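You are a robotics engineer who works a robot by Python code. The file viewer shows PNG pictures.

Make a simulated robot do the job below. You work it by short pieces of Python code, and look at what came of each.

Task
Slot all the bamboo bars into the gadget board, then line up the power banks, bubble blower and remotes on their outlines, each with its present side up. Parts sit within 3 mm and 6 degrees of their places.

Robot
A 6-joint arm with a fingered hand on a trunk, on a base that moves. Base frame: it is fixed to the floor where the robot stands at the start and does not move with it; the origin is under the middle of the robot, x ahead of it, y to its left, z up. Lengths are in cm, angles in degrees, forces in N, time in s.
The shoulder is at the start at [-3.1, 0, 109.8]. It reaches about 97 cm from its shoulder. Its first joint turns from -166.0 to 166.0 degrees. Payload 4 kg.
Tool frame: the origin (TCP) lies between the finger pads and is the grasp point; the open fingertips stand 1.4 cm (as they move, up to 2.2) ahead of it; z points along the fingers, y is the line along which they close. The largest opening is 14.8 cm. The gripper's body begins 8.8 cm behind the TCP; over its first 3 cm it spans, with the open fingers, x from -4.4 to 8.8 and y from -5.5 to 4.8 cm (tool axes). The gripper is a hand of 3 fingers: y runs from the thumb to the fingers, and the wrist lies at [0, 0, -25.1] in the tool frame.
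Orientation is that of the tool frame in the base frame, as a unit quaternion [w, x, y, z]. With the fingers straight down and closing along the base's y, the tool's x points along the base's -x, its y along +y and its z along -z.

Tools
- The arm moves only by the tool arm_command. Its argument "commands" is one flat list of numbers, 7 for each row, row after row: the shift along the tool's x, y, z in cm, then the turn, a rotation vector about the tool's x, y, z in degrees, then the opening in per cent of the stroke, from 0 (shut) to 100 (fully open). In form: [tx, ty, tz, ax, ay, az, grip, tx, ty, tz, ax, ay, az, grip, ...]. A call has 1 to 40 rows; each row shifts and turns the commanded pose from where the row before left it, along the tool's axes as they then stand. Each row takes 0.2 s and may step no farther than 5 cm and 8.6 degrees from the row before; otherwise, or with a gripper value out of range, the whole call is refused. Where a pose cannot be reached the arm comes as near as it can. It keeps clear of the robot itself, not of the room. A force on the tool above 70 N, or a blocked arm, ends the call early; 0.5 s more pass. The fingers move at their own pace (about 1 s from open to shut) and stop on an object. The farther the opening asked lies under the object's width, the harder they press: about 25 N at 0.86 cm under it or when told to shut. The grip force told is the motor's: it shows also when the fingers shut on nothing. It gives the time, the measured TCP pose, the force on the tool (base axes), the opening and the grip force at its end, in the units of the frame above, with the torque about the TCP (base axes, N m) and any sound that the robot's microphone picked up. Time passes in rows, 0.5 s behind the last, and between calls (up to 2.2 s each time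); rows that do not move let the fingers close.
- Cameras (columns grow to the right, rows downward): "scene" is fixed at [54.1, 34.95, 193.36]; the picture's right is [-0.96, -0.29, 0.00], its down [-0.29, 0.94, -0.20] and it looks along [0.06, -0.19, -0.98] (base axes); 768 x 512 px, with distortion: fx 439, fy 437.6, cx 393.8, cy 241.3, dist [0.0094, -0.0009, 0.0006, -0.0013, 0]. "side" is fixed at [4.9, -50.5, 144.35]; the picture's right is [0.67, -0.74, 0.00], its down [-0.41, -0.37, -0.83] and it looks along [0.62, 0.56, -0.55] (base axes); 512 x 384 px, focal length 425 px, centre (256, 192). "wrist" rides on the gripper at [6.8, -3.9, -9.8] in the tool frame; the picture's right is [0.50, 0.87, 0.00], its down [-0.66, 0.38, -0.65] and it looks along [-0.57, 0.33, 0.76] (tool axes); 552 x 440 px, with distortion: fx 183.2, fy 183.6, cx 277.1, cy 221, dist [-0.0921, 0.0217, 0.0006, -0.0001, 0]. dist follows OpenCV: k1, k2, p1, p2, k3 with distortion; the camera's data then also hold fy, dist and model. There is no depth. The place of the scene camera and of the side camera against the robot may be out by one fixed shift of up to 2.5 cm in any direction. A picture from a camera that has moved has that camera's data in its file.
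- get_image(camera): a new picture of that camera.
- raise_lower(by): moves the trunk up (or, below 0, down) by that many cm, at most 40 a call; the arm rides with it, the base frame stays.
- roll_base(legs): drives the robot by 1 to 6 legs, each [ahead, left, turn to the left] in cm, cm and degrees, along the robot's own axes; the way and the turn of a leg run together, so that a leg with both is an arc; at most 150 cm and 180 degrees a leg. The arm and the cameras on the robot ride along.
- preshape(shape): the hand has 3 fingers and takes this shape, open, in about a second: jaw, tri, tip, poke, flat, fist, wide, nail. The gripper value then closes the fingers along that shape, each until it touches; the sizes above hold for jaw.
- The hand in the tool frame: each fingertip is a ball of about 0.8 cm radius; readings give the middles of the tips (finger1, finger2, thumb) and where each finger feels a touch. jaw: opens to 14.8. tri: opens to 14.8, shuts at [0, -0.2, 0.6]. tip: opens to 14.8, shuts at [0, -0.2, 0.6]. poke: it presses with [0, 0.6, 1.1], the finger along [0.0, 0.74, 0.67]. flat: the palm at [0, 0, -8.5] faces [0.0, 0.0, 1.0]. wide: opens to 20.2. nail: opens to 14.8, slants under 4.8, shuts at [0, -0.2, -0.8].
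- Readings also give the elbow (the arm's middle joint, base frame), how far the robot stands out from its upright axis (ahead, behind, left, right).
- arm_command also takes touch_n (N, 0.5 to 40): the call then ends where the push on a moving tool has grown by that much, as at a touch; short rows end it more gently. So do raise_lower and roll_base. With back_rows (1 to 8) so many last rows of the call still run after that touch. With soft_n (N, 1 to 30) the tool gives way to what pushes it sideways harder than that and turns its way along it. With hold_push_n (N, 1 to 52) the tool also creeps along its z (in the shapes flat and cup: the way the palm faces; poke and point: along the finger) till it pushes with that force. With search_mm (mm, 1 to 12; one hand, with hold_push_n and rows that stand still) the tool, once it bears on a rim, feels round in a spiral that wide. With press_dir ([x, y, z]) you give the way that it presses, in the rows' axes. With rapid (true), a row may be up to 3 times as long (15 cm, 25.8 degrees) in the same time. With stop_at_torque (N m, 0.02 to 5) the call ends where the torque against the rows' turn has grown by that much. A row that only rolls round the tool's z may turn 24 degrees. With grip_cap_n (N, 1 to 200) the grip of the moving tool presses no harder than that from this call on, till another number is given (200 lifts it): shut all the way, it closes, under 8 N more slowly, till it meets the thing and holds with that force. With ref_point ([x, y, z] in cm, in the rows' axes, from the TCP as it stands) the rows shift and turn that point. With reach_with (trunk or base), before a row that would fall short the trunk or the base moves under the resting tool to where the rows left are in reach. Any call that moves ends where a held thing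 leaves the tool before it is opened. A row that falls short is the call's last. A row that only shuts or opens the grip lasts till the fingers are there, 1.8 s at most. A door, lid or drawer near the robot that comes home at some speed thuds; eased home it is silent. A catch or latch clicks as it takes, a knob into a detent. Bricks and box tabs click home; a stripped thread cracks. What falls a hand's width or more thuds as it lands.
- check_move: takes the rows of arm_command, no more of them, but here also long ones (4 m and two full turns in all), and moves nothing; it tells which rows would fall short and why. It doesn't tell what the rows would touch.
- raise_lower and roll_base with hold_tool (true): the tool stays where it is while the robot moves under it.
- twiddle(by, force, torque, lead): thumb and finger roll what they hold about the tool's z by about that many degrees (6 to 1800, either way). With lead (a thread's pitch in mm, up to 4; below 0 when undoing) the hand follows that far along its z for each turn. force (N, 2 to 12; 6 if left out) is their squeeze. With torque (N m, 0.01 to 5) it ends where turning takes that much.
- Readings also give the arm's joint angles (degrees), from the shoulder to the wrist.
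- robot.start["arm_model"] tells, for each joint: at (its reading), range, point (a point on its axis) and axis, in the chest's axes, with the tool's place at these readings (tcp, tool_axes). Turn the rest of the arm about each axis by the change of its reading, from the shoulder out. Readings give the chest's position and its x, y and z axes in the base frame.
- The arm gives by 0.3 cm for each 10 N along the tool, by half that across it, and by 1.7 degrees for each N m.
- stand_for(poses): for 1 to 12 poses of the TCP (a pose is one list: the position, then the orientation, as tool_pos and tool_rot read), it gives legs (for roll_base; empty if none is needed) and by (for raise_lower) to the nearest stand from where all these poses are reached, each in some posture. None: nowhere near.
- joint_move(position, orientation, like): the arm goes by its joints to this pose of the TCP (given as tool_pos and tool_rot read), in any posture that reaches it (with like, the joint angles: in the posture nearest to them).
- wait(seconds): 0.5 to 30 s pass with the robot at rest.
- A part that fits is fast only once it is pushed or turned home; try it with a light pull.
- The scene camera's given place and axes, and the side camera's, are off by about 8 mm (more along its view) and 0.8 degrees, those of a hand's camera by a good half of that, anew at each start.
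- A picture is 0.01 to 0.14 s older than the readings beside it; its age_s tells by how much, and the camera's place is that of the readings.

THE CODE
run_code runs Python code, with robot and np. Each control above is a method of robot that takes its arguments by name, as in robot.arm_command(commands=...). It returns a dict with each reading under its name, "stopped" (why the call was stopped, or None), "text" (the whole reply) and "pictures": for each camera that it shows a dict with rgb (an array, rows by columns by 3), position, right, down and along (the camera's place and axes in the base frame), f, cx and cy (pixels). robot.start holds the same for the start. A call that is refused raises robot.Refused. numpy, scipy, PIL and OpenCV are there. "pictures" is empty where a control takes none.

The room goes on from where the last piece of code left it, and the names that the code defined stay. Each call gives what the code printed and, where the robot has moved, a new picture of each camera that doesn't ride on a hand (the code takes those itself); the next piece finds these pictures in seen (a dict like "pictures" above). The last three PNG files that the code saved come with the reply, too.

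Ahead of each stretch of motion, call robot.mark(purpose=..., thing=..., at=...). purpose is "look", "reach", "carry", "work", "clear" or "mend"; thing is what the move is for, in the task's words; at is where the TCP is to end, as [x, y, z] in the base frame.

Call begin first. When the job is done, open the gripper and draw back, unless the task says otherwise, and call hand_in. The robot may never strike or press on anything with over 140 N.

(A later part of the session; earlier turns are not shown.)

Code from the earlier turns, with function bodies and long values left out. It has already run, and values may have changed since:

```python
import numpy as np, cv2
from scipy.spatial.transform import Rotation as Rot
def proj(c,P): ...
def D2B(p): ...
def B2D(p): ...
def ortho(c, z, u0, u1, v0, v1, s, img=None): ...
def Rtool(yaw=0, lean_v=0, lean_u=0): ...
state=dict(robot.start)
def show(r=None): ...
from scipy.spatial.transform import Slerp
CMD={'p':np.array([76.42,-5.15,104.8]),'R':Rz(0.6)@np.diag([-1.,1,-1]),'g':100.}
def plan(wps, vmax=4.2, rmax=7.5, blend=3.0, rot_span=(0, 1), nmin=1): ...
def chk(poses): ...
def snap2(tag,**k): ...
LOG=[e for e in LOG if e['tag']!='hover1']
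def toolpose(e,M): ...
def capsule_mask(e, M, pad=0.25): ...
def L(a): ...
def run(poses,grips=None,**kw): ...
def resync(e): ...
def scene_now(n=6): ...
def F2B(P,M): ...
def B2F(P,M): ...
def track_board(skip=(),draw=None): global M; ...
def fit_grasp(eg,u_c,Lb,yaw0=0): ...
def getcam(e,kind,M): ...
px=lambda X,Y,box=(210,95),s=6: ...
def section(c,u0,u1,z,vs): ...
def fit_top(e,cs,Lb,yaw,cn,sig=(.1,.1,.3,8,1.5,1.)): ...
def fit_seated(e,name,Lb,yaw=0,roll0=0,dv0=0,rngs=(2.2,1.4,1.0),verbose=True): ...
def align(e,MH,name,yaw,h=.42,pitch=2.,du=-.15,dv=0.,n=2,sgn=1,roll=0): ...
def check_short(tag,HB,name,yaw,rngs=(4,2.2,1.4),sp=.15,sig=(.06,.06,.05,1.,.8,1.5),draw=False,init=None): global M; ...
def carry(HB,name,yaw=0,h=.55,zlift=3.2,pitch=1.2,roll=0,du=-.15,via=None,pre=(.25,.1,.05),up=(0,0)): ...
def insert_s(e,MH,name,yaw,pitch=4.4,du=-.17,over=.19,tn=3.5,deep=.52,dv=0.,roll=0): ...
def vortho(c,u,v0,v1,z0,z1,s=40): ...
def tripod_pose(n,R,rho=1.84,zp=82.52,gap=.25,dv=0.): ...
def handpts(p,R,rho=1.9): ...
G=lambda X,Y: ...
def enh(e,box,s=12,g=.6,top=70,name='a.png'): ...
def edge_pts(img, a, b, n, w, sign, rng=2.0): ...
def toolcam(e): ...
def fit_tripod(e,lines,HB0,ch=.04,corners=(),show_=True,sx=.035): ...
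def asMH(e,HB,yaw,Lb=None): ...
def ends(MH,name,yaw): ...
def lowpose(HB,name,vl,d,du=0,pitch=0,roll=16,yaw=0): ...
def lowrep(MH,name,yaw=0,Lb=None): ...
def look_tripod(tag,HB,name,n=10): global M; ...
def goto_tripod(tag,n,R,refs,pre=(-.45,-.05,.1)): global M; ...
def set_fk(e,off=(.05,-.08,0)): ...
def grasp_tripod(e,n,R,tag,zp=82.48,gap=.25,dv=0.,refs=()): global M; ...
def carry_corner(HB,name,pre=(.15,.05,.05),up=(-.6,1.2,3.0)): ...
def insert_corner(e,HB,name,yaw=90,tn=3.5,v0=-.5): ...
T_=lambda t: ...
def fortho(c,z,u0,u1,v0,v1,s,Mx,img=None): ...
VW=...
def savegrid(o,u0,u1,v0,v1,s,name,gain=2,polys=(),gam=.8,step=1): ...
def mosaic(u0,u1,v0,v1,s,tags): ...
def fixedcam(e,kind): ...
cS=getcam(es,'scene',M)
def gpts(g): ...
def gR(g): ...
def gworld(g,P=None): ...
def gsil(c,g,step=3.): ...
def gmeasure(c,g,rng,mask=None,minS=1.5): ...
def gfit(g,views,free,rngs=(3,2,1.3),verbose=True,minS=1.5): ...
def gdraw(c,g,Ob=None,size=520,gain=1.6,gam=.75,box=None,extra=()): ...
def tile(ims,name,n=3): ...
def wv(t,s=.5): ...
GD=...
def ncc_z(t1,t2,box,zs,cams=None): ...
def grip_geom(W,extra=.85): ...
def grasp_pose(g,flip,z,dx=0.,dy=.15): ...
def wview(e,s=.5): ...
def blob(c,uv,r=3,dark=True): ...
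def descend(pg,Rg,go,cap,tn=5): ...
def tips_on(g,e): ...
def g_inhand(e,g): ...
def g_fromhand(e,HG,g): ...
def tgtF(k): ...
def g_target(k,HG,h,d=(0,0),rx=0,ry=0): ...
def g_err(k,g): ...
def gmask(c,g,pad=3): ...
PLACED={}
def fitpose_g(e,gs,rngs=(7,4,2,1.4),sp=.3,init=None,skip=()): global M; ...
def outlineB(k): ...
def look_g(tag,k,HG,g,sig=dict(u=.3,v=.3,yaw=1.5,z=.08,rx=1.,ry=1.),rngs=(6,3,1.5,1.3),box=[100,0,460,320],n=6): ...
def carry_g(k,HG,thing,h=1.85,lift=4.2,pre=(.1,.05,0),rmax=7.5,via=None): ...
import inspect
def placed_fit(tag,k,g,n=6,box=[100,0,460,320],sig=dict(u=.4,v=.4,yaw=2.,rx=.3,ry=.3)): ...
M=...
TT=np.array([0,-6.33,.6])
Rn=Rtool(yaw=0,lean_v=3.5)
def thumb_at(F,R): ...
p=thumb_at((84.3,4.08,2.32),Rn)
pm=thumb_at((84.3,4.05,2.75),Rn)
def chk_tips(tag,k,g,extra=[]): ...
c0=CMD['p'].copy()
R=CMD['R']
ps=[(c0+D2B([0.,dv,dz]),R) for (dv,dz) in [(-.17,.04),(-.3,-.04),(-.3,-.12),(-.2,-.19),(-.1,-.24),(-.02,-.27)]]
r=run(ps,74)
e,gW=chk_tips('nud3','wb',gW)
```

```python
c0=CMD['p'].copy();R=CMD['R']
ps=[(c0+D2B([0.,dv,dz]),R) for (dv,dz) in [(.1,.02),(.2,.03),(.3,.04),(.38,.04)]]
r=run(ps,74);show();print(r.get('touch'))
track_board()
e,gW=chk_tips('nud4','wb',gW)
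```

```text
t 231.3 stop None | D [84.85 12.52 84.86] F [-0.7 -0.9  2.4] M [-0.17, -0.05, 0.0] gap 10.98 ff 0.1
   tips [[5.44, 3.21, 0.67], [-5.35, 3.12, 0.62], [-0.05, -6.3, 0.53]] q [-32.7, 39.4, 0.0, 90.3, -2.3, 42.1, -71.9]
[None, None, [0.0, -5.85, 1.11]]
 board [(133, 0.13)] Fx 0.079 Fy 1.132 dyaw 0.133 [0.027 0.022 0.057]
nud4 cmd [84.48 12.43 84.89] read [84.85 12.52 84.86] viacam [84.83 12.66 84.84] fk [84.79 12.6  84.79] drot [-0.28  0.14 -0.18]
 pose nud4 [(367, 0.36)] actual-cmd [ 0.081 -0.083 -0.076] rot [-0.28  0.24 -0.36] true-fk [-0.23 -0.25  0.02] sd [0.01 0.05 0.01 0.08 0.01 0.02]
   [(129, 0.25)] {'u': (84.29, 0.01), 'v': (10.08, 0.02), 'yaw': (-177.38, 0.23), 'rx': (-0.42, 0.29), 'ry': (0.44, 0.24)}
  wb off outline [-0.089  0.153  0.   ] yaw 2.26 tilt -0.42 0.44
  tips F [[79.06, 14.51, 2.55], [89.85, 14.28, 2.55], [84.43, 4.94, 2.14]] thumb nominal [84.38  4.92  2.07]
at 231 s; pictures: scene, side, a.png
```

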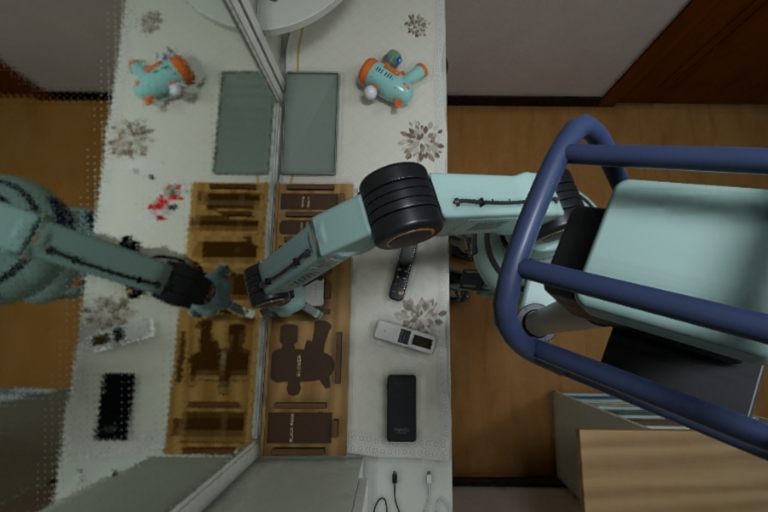

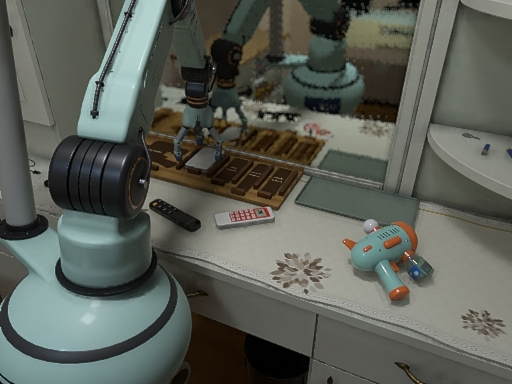

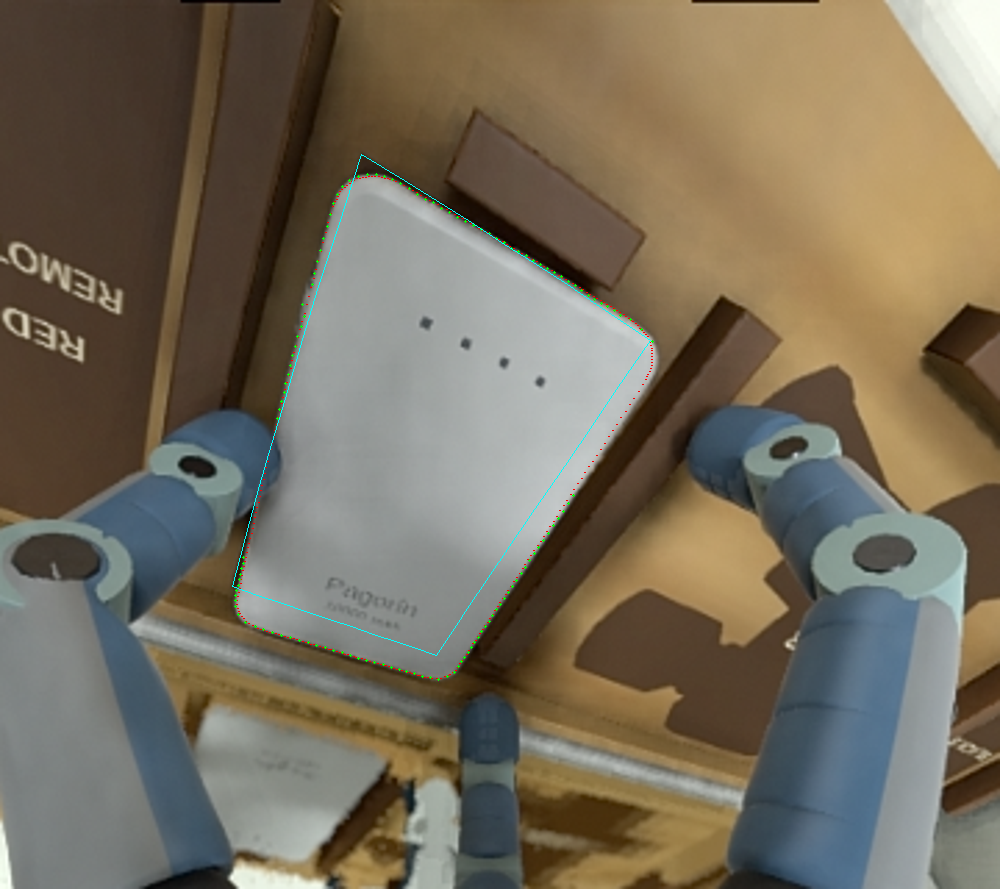

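```python
PLACED['wb']=gW
print([x['tag'] for x in LOG])
for x in LOG:
    if 'cmd' in x and B2D(x['cmd']['p'])[1]>33:
        R=x['cmd']['R'];p=x['cmd']['p'];print(x['tag'],np.round(B2D(p),2),'z axis',np.round(B2D(R[:,2]),2),'y axis',np.round(B2D(R[:,1]),2),'wrist',np.round(B2D(p-25.1*R[:,2]),1),x['state']['joint angles'],x['state']['finger_gap'])
print(B2D(F2B(tgtF('bb'),M)))
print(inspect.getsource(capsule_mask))
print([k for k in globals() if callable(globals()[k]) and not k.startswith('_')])
```

```text
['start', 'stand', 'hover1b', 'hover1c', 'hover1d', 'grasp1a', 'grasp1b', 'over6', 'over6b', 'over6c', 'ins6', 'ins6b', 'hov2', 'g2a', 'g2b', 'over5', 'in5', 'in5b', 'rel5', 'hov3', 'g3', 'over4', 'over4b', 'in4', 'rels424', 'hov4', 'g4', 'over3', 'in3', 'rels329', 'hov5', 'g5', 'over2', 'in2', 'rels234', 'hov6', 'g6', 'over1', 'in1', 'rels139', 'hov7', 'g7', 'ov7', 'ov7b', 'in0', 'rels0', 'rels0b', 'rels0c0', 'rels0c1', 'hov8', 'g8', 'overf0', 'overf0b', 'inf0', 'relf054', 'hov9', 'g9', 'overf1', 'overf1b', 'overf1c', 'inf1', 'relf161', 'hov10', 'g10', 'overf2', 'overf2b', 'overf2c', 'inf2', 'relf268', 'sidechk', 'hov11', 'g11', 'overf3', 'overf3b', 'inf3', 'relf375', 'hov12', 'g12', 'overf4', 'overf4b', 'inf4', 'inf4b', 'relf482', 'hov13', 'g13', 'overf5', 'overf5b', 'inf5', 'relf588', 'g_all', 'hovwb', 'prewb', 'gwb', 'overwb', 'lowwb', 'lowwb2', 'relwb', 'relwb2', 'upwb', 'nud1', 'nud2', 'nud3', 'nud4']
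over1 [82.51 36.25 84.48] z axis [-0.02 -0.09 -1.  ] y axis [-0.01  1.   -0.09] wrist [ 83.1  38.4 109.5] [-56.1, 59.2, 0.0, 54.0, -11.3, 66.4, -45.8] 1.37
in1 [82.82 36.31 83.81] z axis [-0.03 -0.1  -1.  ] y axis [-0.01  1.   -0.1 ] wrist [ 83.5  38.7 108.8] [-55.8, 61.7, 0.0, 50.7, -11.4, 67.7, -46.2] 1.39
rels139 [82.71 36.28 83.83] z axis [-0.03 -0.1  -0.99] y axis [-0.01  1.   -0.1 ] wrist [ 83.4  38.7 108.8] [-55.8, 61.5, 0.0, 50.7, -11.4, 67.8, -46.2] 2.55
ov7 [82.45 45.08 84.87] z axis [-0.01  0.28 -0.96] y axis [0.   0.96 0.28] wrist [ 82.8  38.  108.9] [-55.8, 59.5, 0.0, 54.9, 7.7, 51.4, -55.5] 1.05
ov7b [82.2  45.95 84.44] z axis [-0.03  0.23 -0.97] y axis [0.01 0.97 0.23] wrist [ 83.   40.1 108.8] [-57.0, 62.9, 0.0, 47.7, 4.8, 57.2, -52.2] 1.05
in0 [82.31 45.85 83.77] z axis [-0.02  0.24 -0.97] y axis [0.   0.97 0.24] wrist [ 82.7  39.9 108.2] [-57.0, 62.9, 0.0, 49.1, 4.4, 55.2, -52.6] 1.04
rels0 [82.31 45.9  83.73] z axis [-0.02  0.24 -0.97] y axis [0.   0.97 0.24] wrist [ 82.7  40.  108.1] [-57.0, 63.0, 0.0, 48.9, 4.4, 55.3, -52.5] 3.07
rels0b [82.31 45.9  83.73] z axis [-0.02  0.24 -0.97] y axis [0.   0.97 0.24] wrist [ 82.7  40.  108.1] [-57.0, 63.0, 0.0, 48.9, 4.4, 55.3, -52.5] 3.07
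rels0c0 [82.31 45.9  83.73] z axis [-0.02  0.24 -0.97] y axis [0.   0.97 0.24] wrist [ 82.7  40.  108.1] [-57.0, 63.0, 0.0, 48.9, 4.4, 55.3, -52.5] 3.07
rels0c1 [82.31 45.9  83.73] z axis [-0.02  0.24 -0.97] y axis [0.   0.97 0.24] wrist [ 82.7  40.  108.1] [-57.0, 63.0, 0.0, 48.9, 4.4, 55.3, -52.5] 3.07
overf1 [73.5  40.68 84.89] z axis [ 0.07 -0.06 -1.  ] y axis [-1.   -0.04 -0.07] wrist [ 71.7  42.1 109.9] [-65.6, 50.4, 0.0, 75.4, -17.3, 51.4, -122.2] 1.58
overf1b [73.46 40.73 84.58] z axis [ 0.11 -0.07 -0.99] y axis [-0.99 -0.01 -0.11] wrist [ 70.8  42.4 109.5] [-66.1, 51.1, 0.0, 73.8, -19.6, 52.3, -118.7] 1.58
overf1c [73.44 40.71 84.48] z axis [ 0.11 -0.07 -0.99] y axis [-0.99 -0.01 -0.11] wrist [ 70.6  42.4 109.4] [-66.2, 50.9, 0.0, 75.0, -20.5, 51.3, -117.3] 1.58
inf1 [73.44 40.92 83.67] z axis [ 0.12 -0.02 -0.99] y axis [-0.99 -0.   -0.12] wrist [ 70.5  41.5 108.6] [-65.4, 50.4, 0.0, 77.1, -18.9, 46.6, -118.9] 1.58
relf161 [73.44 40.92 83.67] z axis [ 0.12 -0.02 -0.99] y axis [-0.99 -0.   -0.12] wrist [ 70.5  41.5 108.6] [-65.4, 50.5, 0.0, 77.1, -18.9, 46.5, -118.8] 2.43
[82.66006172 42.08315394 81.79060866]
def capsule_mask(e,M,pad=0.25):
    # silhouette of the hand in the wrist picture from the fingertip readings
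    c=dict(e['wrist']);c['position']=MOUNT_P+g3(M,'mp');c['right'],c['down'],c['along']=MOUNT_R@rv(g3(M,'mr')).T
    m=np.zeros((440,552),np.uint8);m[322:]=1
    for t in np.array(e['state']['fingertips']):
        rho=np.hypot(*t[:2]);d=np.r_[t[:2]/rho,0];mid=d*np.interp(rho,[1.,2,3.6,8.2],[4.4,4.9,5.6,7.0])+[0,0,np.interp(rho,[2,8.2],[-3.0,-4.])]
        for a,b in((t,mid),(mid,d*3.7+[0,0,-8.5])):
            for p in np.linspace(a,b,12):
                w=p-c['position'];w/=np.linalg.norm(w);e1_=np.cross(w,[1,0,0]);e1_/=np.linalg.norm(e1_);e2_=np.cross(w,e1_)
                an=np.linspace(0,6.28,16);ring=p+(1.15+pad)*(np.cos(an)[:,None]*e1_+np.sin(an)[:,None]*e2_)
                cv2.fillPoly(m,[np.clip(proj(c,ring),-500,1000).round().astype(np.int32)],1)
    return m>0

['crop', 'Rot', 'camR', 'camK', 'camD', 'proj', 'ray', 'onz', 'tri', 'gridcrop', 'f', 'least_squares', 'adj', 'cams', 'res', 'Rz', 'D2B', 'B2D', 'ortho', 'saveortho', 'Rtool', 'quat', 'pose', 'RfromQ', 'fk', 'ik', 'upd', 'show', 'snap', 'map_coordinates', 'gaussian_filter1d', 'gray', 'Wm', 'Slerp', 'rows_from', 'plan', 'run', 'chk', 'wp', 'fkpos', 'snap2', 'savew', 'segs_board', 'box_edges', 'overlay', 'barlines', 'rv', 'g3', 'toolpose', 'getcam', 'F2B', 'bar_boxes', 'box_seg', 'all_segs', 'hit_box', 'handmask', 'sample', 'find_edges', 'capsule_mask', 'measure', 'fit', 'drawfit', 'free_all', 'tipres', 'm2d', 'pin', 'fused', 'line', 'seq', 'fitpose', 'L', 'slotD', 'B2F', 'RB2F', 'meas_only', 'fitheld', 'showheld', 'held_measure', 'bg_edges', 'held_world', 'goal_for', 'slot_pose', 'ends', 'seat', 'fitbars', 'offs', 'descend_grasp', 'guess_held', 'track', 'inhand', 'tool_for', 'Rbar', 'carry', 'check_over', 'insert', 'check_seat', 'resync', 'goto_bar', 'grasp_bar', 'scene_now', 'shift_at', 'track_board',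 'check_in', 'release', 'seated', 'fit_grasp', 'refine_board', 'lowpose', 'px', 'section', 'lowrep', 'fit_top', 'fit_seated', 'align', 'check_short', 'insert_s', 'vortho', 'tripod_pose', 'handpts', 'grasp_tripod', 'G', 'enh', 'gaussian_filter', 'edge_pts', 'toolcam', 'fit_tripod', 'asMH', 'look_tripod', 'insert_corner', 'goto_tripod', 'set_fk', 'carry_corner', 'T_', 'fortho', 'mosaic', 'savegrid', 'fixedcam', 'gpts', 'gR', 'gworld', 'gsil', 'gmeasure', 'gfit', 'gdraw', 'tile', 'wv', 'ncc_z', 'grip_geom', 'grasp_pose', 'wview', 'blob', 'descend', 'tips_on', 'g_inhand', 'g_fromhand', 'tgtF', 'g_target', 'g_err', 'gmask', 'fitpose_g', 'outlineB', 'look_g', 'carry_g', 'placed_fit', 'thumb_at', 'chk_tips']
at 231 s; pictures: none, as the robot has not moved
```

```python
o=mosaic(72,92,33,50,50,list(VW));savegrid(o,72,92,33,50,50,'a.png',gain=2.2)
es=scene_now(6)
cs_=dict(cS);cs_['rgb']=es['rgb']
o=ortho(cs_,81.3,52,66,28,47,40);savegrid(o,52,66,28,47,40,'b.png',gain=2.5,gam=.6)
# which old wrist pictures see the black bank
for x in LOG:
    if 'wrist' in x and 'cmd' in x:
        try: c=getcam(x,'wrist',M)
        except Exception as ex: continue
        P=D2B([62.1,33,81.3]);w=P-c['position'];d=np.linalg.norm(w)
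        if w@np.array(c['along'])/d>.45 and d<36:
            print(x['tag'],np.round(proj(c,P)),round(d,1))
```

```text
overf1 [430. 186.] 19.9
overf1b [441. 184.] 20.2
overf1c [442. 185.] 19.8
inf1 [455. 189.] 19.2
relf161 [460. 191.] 19.0
at 231 s; pictures: a.png, b.png
```

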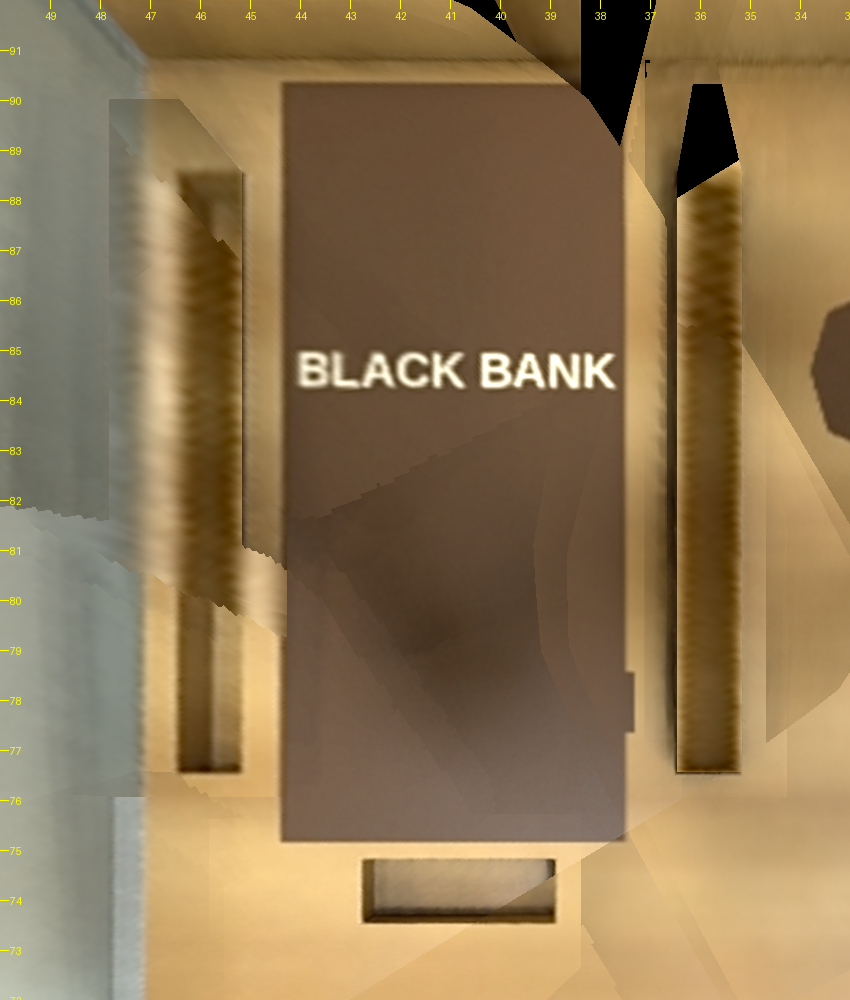

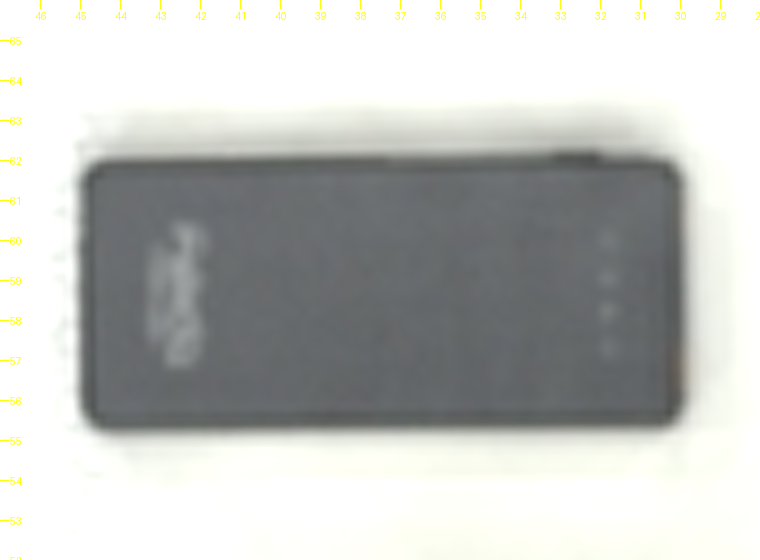

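```python
def grasp_pose2(g,flip,z,dx=0.,dy=.15,delta=0):
    p,Rv=grasp_pose(g,flip,z,dx,dy);return p,Rtool(yaw=g['yaw']-(0 if flip else 180)+delta)
g=dict(GD['bb']);rc,go=grip_geom(g['W']);go=75
ph,Rh=grasp_pose2(g,True,80.4+g['H']+.2+3.0,dx=1.6,dy=.1,delta=120);print(B2D(ph),go)
c0=CMD['p'].copy();R=CMD['R']
ps=[(c0+D2B([0,-.12,.12]),R),(c0+D2B([0,-.2,.7]),R)]
sv=dict(CMD);CMD['p']=ps[-1][0]
ps+=plan([(c0+D2B([0,-.2,3.2]),R),(ph+[0,0,2.2],Rh),(ph,Rh)],blend=2.2,vmax=4.2);CMD.update(sv)
ps+=[ps[-1]]*2
print(len(ps),chk(ps))
robot.mark(purpose='clear',thing='white power bank',at=L(ps[3][0]))
r=run(ps[:2],74)
robot.mark(purpose='reach',thing='black power bank',at=L(ph-[0,0,3]))
r=run(ps[2:],go);show()
e=snap2('hovbb',cams=('wrist','side'),n=6);set_fk(e,off=(-.1,-.15,0))
g1,Ob=gfit(g,[wview(e)],dict(u=.5,v=.5,yaw=2.,H=.15,W=.05,L=.05),rngs=(8,4,2,1.3));tips_on(g1,e)
gdraw(getcam(e,'wrist',M),g1,Ob[0],size=1100,box=[40,0,520,340],gain=1.3,gam=.7).save('a.png')
track_board(draw='b.png');
```

```text
[60.11093592 39.07716398 85.25      ] 75
16 every row is in reach
t 235.0 stop None | D [60.7  39.49 85.33] F [-1.1  0.3 -0.5] M [0.02, -0.01, -0.01] gap 11.07 ff 0.0
   tips [[5.44, 3.21, 0.67], [-5.54, 3.28, 0.73], [-0.01, -6.3, 0.62]] q [-72.4, 40.1, 0.0, 97.7, -12.9, 40.1, -55.0]
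hovbb cmd [60.11 39.08 85.25] read [60.7  39.49 85.33] viacam [60.5  39.53 85.27] fk [60.67 39.6  85.34] drot [ 0.12  0.3  -0.05]
   [(185, 0.09)] {'u': (58.85, 0.01), 'v': (37.56, 0.02), 'yaw': (-89.73, 0.14), 'H': (1.55, 0.05), 'W': (6.91, 0.03), 'L': (15.09, 0.05)}
tips x, gap to side, below top: [[-1.83, 1.16, -2.7], [-7.5, 1.33, -2.62], [3.56, 1.48, -2.72]]
 board [(220, 0.11)] Fx 0.084 Fy 1.156 dyaw 0.149 [0.024 0.019 0.054]
at 235 s; pictures: scene, side, a.png, b.png
```

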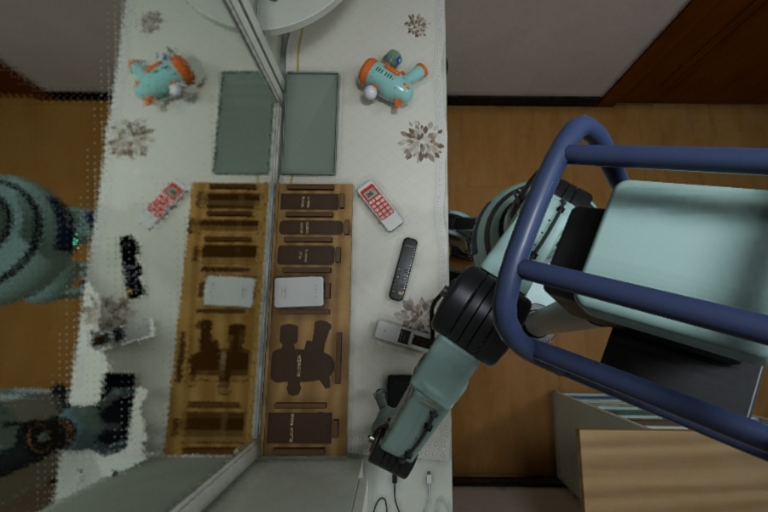

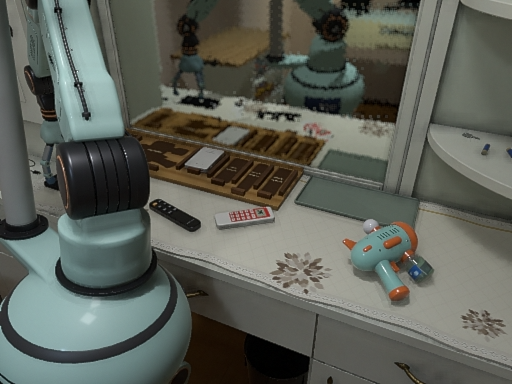

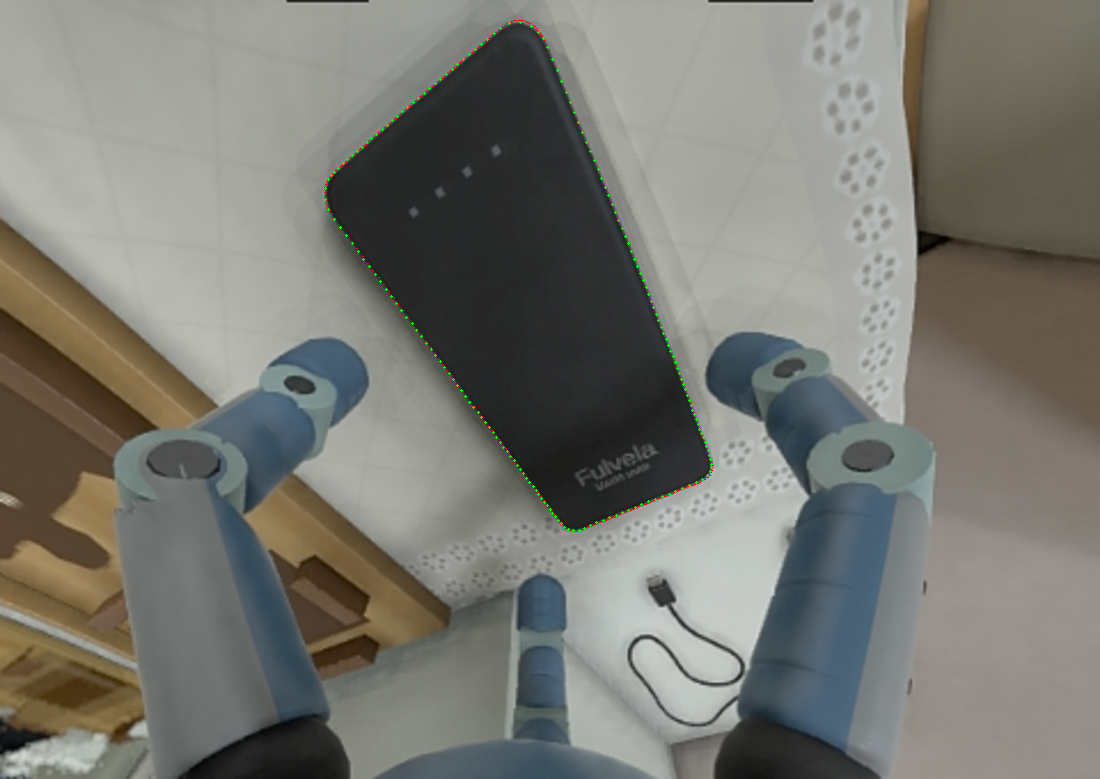

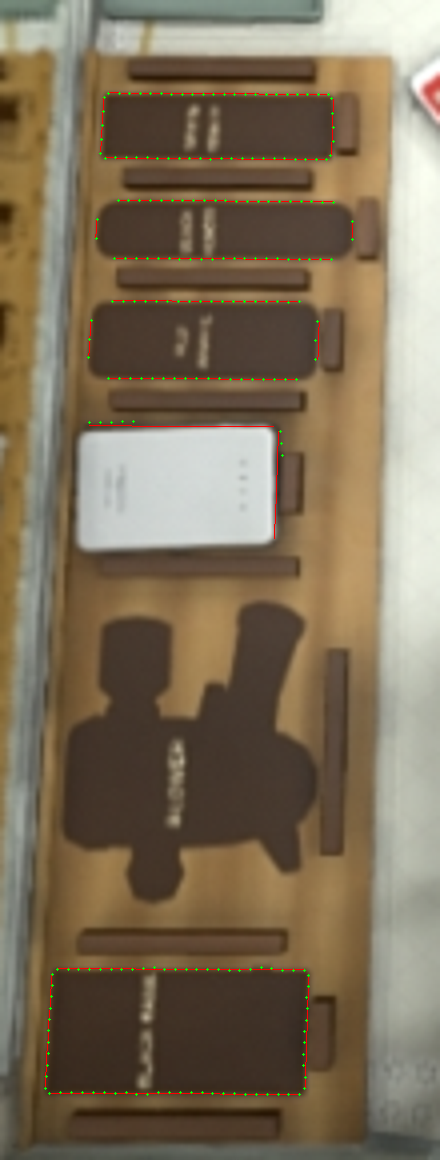

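```python
ga=dict(g1);ga.update(W=6.83,L=15.11)
g1b,Ob=gfit(ga,[wview(e)],dict(u=.5,v=.5,yaw=2.,H=.2,z=.2,r=.2),rngs=(3,2,1.3));tips_on(g1b,e)
es={'tag':'sc','scene':scene_now(6)}
def scam(es=None):
    es=es or {'tag':'sc','scene':scene_now(6)};return getcam(es,'scene',M)
c=scam(es)
gs,Ob=gfit(gW,[(c,np.zeros(c['rgb'].shape[:2],bool),.3,1.)],dict(u=.5,v=.5,yaw=2.),rngs=(2,1.5,1.3));g_err('wb',gs)
gdraw(c,gs,Ob[0],size=700,gain=1.2,extra=[outlineB('wb')]).save('a.png')
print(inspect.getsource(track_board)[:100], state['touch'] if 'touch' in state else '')
```

```text
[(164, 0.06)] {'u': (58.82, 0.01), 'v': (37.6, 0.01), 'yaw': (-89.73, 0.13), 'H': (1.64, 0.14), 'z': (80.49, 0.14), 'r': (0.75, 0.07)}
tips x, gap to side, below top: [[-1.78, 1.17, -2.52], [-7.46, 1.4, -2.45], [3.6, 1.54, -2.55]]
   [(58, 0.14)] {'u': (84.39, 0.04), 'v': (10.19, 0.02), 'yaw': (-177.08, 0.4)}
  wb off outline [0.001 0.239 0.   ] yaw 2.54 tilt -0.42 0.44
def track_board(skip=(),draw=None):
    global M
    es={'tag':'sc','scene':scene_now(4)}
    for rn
at 235 s; pictures: a.png
```

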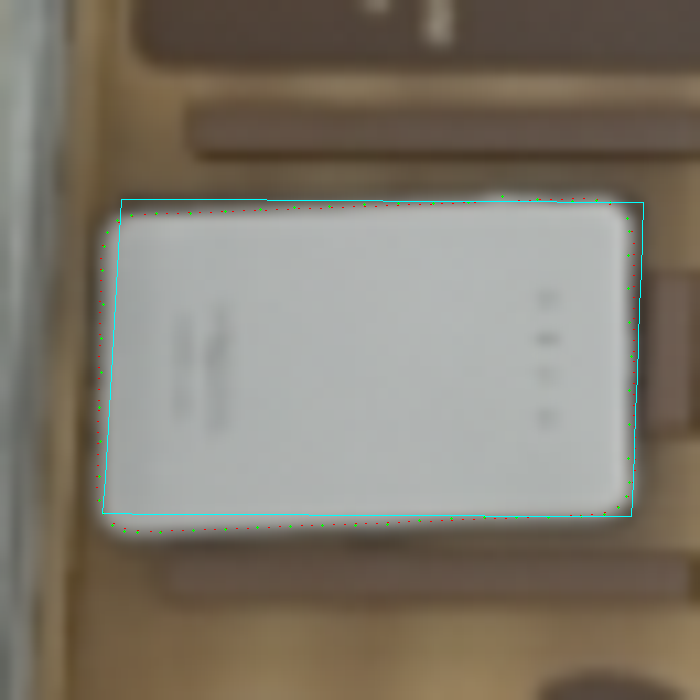

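```python
resync(e)
pg,Rg=grasp_pose2(g1b,True,g1b['z']+g1b['H']+.12,dx=1.6,dy=.05,delta=120);print(B2D(pg),B2D(pg-CMD['p']))
robot.mark(purpose='reach',thing='black power bank',at=L(pg))
r=descend(pg,Rg,75,10);print(r.get('touch'))
e=snap2('prebb',cams=('wrist','side'),n=6);set_fk(e,off=(-.1,-.15,0))
g2,Ob=gfit(g1b,[wview(e)],dict(u=.5,v=.5,yaw=2.,H=.15,z=.2),rngs=(6,3,2,1.3));tips_on(g2,e)
gdraw(getcam(e,'wrist',M),g2,Ob[0],size=1100,box=[40,0,520,340],gain=1.3,gam=.7).save('a.png')
```

```text
[60.20261493 39.20796884 82.24820134] [-0.34031748 -0.20573326 -3.05913118]
t 236.8 stop None | D [60.11 39.12 82.23] F [ 0.6 -0.7  0.2] M [-0.01, -0.03, -0.03] gap 11.07 ff 0.0
   tips [[5.44, 3.21, 0.67], [-5.54, 3.28, 0.73], [-0.01, -6.3, 0.62]] q [-72.2, 42.9, 0.0, 98.9, -14.0, 36.2, -53.3]
None
prebb cmd [60.2  39.21 82.25] read [60.11 39.12 82.23] viacam [59.96 39.28 82.29] fk [60.11 39.29 82.25] drot [0.06 0.15 0.26]
   [(159, 0.05)] {'u': (58.77, 0.01), 'v': (37.65, 0.01), 'yaw': (-89.87, 0.11), 'H': (1.6, 0.12), 'z': (80.42, 0.12)}
tips x, gap to side, below top: [[-1.48, 1.69, 0.44], [-7.07, 0.93, 0.52], [3.99, 0.98, 0.42]]
at 237 s; pictures: scene, side, a.png
```

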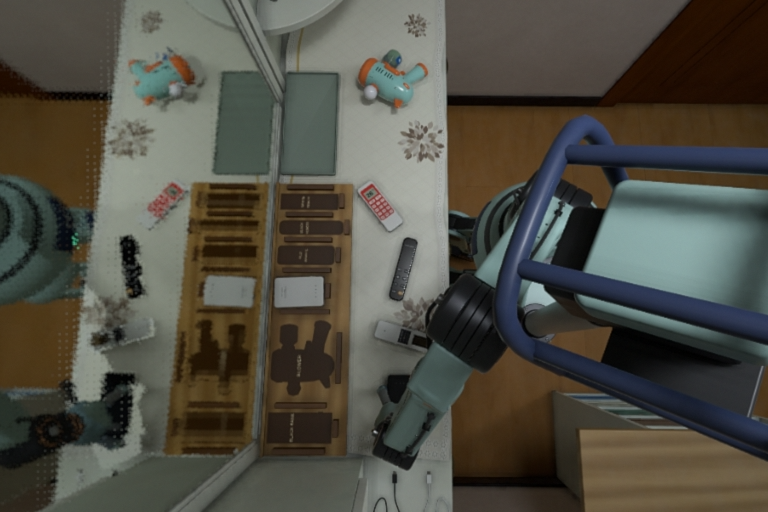

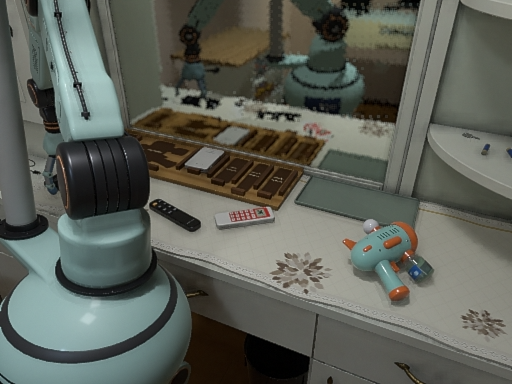

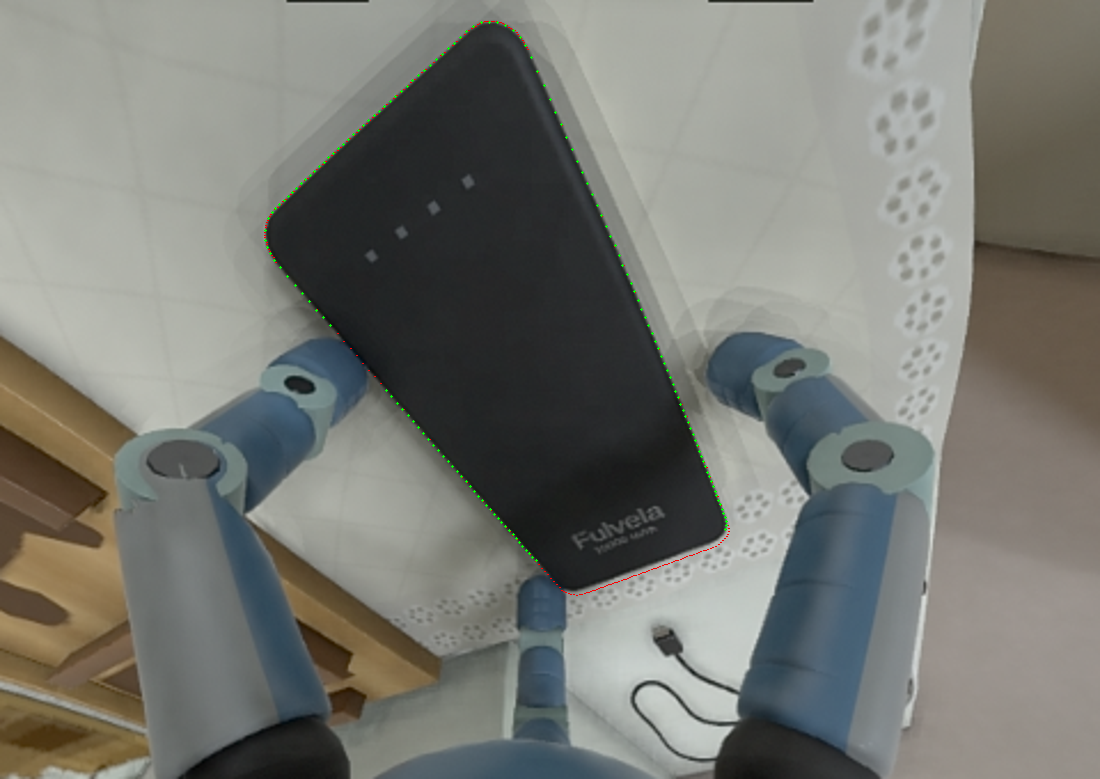

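```python
p=CMD['p']+D2B([.2,.2,0]);R=CMD['R']
r=run([(p,R)]*4,[75,0,0,0],grip_cap_n=10);show();print(r.get('touch'))
e=snap2('gbb',cams=('wrist','side'),n=6);set_fk(e,off=(-.1,-.15,0))
g3b,Ob=gfit(g2,[wview(e)],dict(u=.5,v=.5,yaw=2.,z=.2,rx=1.,ry=1.),rngs=(7,4,2,1.3));tips_on(g3b,e)
gdraw(getcam(e,'wrist',M),g3b,Ob[0],size=1100,box=[40,0,520,340],gain=1.3,gam=.7).save('a.png')
```

```text
t 238.9 stop None | D [60.3  39.39 82.27] F [-0.   0.9  0.5] M [-0.01, 0.01, 0.03] gap 8.44 ff 9.8
   tips [[4.82, 2.82, 0.59], [-4.03, 1.94, 0.49], [0.1, -5.0, 0.51]] q [-72.2, 43.1, 0.0, 98.4, -13.9, 36.5, -53.4]
[[4.2, 2.53, 0.57], [-3.47, 2.3, 0.5], [0.46, -4.69, 0.55]]
gbb cmd [60.4  39.41 82.25] read [60.3  39.39 82.27] viacam [60.27 39.34 82.33] fk [60.23 39.46 82.27] drot [0.16 0.2  0.26]
   [(153, 0.12)] {'u': (58.7, 0.01), 'v': (37.63, 0.01), 'yaw': (-89.22, 0.14), 'z': (80.38, 0.03), 'rx': (0.58, 0.63), 'ry': (-0.97, 0.3)}
tips x, gap to side, below top: [[-1.68, 0.66, 0.22], [-5.28, 0.64, 0.15], [2.79, 0.47, 0.32]]
at 239 s; pictures: scene, side, a.png
```

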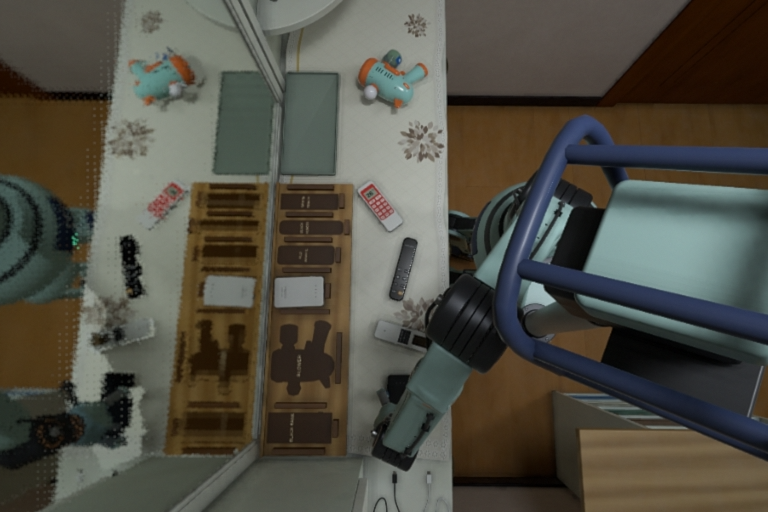

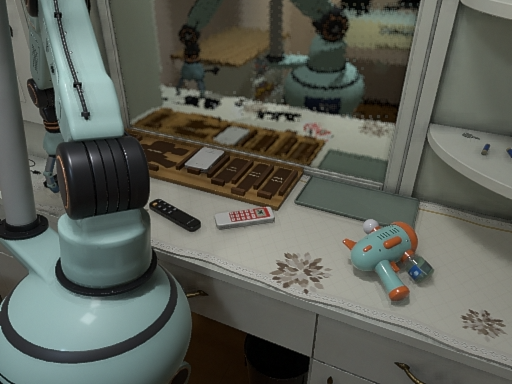

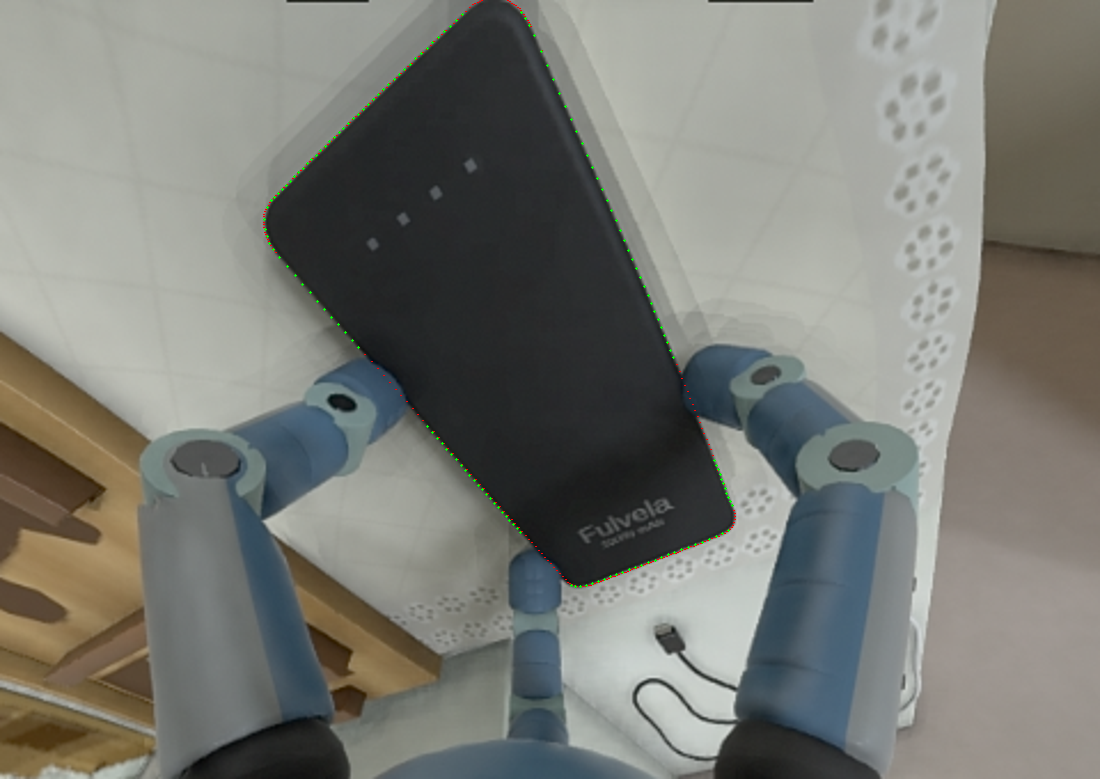

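```python
gx,Ob=gfit(g2,[wview(e)],dict(u=.5,v=.5,yaw=2.,z=.2,L=.2,W=.1,H=.1),rngs=(7,4,2,1.3));tips_on(gx,e)
gB=dict(g3b);resync(e);HG=g_inhand(e,gB)
gp=g_target('bb',HG,1.95,ry=-.5);gp=(gp[0]+D2B([.1,-.45,0]),gp[1]);print('target TCP',B2D(gp[0]))
up=(CMD['p']+[0,0,4.2],CMD['R']);top=(np.r_[gp[0][:2],up[0][2]+.2]+D2B([-.3,-.5,0]),gp[1])
mid=((up[0]+top[0])/2+D2B([0,-1.3,.3]),Slerp([0,1],Rot.from_matrix([up[1],top[1]]))(.6).as_matrix())
ps=plan([up,mid,top,gp],blend=2.0,rmax=7.,vmax=3.5);ps+=[ps[-1]]*2;print(len(ps),chk(ps))
def hull_pts(rho):
    P=[]
    for a in (30,150,-90):
        d=np.array([np.cos(np.radians(a)),np.sin(np.radians(a)),0]);P.append(d*(np.interp(rho,[1.,2,3.6,8.2],[4.4,4.9,5.6,7.0])+1.15)+[0,0,-3.7])
    P+=[[8.8,-5.5,-9.8],[8.8,-2,-9.8],[5,-5.5,-9.8]];return np.array(P)
Hp=hull_pts(5.7);Cb=np.array([HG[0]+HG[1]@np.array([sx*7.55,sy*3.42,0]) for sx in (-1,1) for sy in (-1,1)])
for p,R in ps:
    a=B2D(p+Hp@R.T);b=B2D(p+Cb@R.T);i=a[:,1].argmax();j=b[:,1].argmax();print(np.round(B2D(p),1),'hand',np.round(a[i],1),'maxu',round(a[:,0].max(),1),'bank',np.round(b[j],1),'wrist',np.round(B2D(p-25.1*R[:,2]),1))
```

```text
[(154, 0.07)] {'u': (58.72, 0.02), 'v': (37.55, 0.05), 'yaw': (-89.21, 0.13), 'z': (80.39, 0.12), 'L': (14.97, 0.14), 'W': (6.9, 0.06), 'H': (1.6, 0.09)}
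tips x, gap to side, below top: [[-1.78, 0.66, 0.29], [-5.38, 0.57, 0.2], [2.69, 0.41, 0.23]]
target TCP [84.37749019 40.15732296 85.63326829]
19 every row is in reach
[60.2 39.3 83.6] hand [63.8 45.7 87.3] maxu 63.9 bank [62.  45.2 81.6] wrist [ 60.2  39.2 108.7]
[60.3 39.3 85.9] hand [64.  45.7 89.6] maxu 64.1 bank [62.2 45.2 83.9] wrist [ 60.4  39.2 111. ]
[61.5 39.1 86.5] hand [65.9 45.1 90.2] maxu 65.9 bank [57.2 45.5 84.5] wrist [ 61.6  39.1 111.6]
[63.  39.  86.6] hand [68.  44.4 90.3] maxu 68.0 bank [59.5 45.8 84.5] wrist [ 63.   38.9 111.7]
[64.5 38.9 86.6] hand [70.1 43.7 90.3] maxu 70.1 bank [61.7 46.1 84.6] wrist [ 64.5  38.7 111.7]
[65.9 38.7 86.7] hand [72.1 42.9 90.4] maxu 72.1 bank [64.1 46.2 84.6] wrist [ 65.9  38.6 111.8]
[67.4 38.6 86.7] hand [61.2 42.5 90.4] maxu 74.0 bank [66.4 46.2 84.7] wrist [ 67.4  38.4 111.8]
[68.9 38.5 86.8] hand [63.1 43.1 90.5] maxu 75.8 bank [68.8 46.2 84.8] wrist [ 68.8  38.3 111.9]
[70.3 38.3 86.8] hand [65.2 43.6 90.5] maxu 77.5 bank [71.1 46.  84.8] wrist [ 70.3  38.1 111.9]
[71.9 38.2 86.9] hand [67.3 44.  90.6] maxu 79.2 bank [73.5 45.8 84.9] wrist [ 71.8  38.  112. ]
[73.9 38.4 86.8] hand [70.1 44.7 90.6] maxu 81.2 bank [76.4 45.7 84.9] wrist [ 73.7  38.1 111.9]
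[76.1 38.7 86.8] hand [73.  45.4 90.6] maxu 83.4 bank [79.4 45.6 84.8] wrist [ 75.9  38.4 111.9]
[78.3 38.9 86.8] hand [76.  45.9 90.5] maxu 85.5 bank [82.4 45.4 84.8] wrist [ 78.1  38.7 111.9]
[80.5 39.2 86.7] hand [79.  46.4 90.5] maxu 87.4 bank [85.3 45.2 84.8] wrist [ 80.3  38.9 111.8]
[82.7 39.5 86.7] hand [82.1 46.8 90.5] maxu 89.3 bank [88.2 44.9 84.7] wrist [ 82.4  39.2 111.8]
[84.1 39.7 86.5] hand [84.  47.1 90.3] maxu 90.4 bank [90.  44.7 84.5] wrist [ 83.8  39.4 111.6]
[84.4 40.2 85.6] hand [84.3 47.5 89.4] maxu 90.7 bank [90.3 45.1 83.7] wrist [ 84.1  39.9 110.7]
[84.4 40.2 85.6] hand [84.3 47.5 89.4] maxu 90.7 bank [90.3 45.1 83.7] wrist [ 84.1  39.9 110.7]
[84.4 40.2 85.6] hand [84.3 47.5 89.4] maxu 90.7 bank [90.3 45.1 83.7] wrist [ 84.1  39.9 110.7]
at 239 s; pictures: scene, side
```

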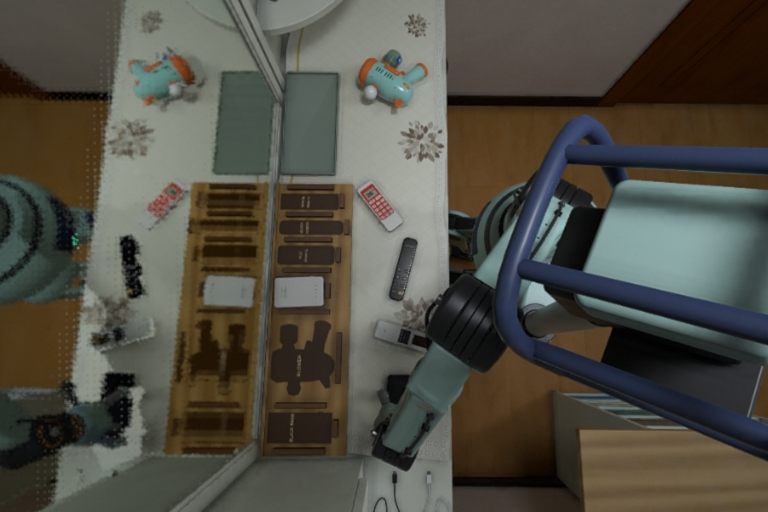

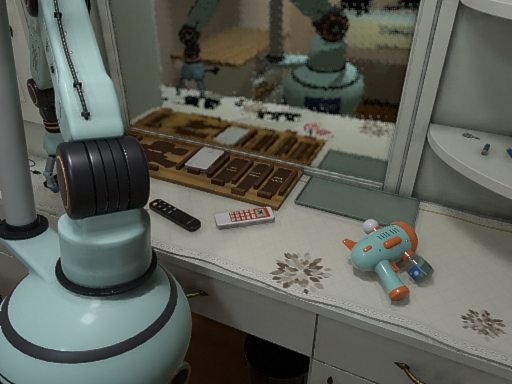

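```python
ps=[(CMD['p']+[0,0,.45],CMD['R'])]+ps
robot.mark(purpose='carry',thing='black power bank',at=L(gp[0]+D2B([0,.45,-.7])))
r=run(ps,0);show();print(r.get('touch'))
e,gB2=look_g('overbb','bb',HG,gB,box=[60,0,500,330])
```

```text
t 243.0 stop None | D [84.36 39.99 85.64] F [-0.2  0.4 -2.3] M [0.0, -0.06, 0.02] gap 8.15 ff 9.8
   tips [[4.88, 2.8, 0.64], [-3.87, 1.81, 0.47], [0.0, -4.8, 0.64]] q [-56.5, 62.0, 0.0, 46.6, -8.1, 65.6, 13.2]
[[4.42, 2.48, 0.6], [-3.44, 2.1, 0.47], [0.5, -4.54, 0.57]]
overbb cmd [84.38 40.16 85.63] read [84.36 39.99 85.64] viacam [84.18 40.11 85.59] fk [84.33 40.15 85.56] drot [ 0.09 -0.23 -0.05]
 pose overbb [(173, 0.25)] actual-cmd [-0.331 -0.264 -0.105] rot [-0.03 -0.26 -0.07] true-fk [-0.28 -0.26 -0.03] sd [0.01 0.06 0.01 0.13 0.03 0.02]
  bb off outline [-0.225 -0.711  1.837] yaw -0.07 tilt 0.03 -0.24
   [(150, 0.17)] {'u': (82.41, 0.01), 'v': (41.57, 0.01), 'yaw': (-180.21, 0.18), 'z': (83.58, 0.03), 'rx': (0.01, 0.7), 'ry': (1.09, 0.34)}
  bb off outline [-0.254 -0.534  1.786] yaw -0.59 tilt 0.01 1.09
tips x, gap to side, below top: [[-1.66, 0.55, 0.26], [-5.19, 0.69, 0.2], [2.47, 0.66, 0.33]]
  tips over board [3.16 3.29 3.01]
at 243 s; pictures: scene, side, c.png, a.png
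```

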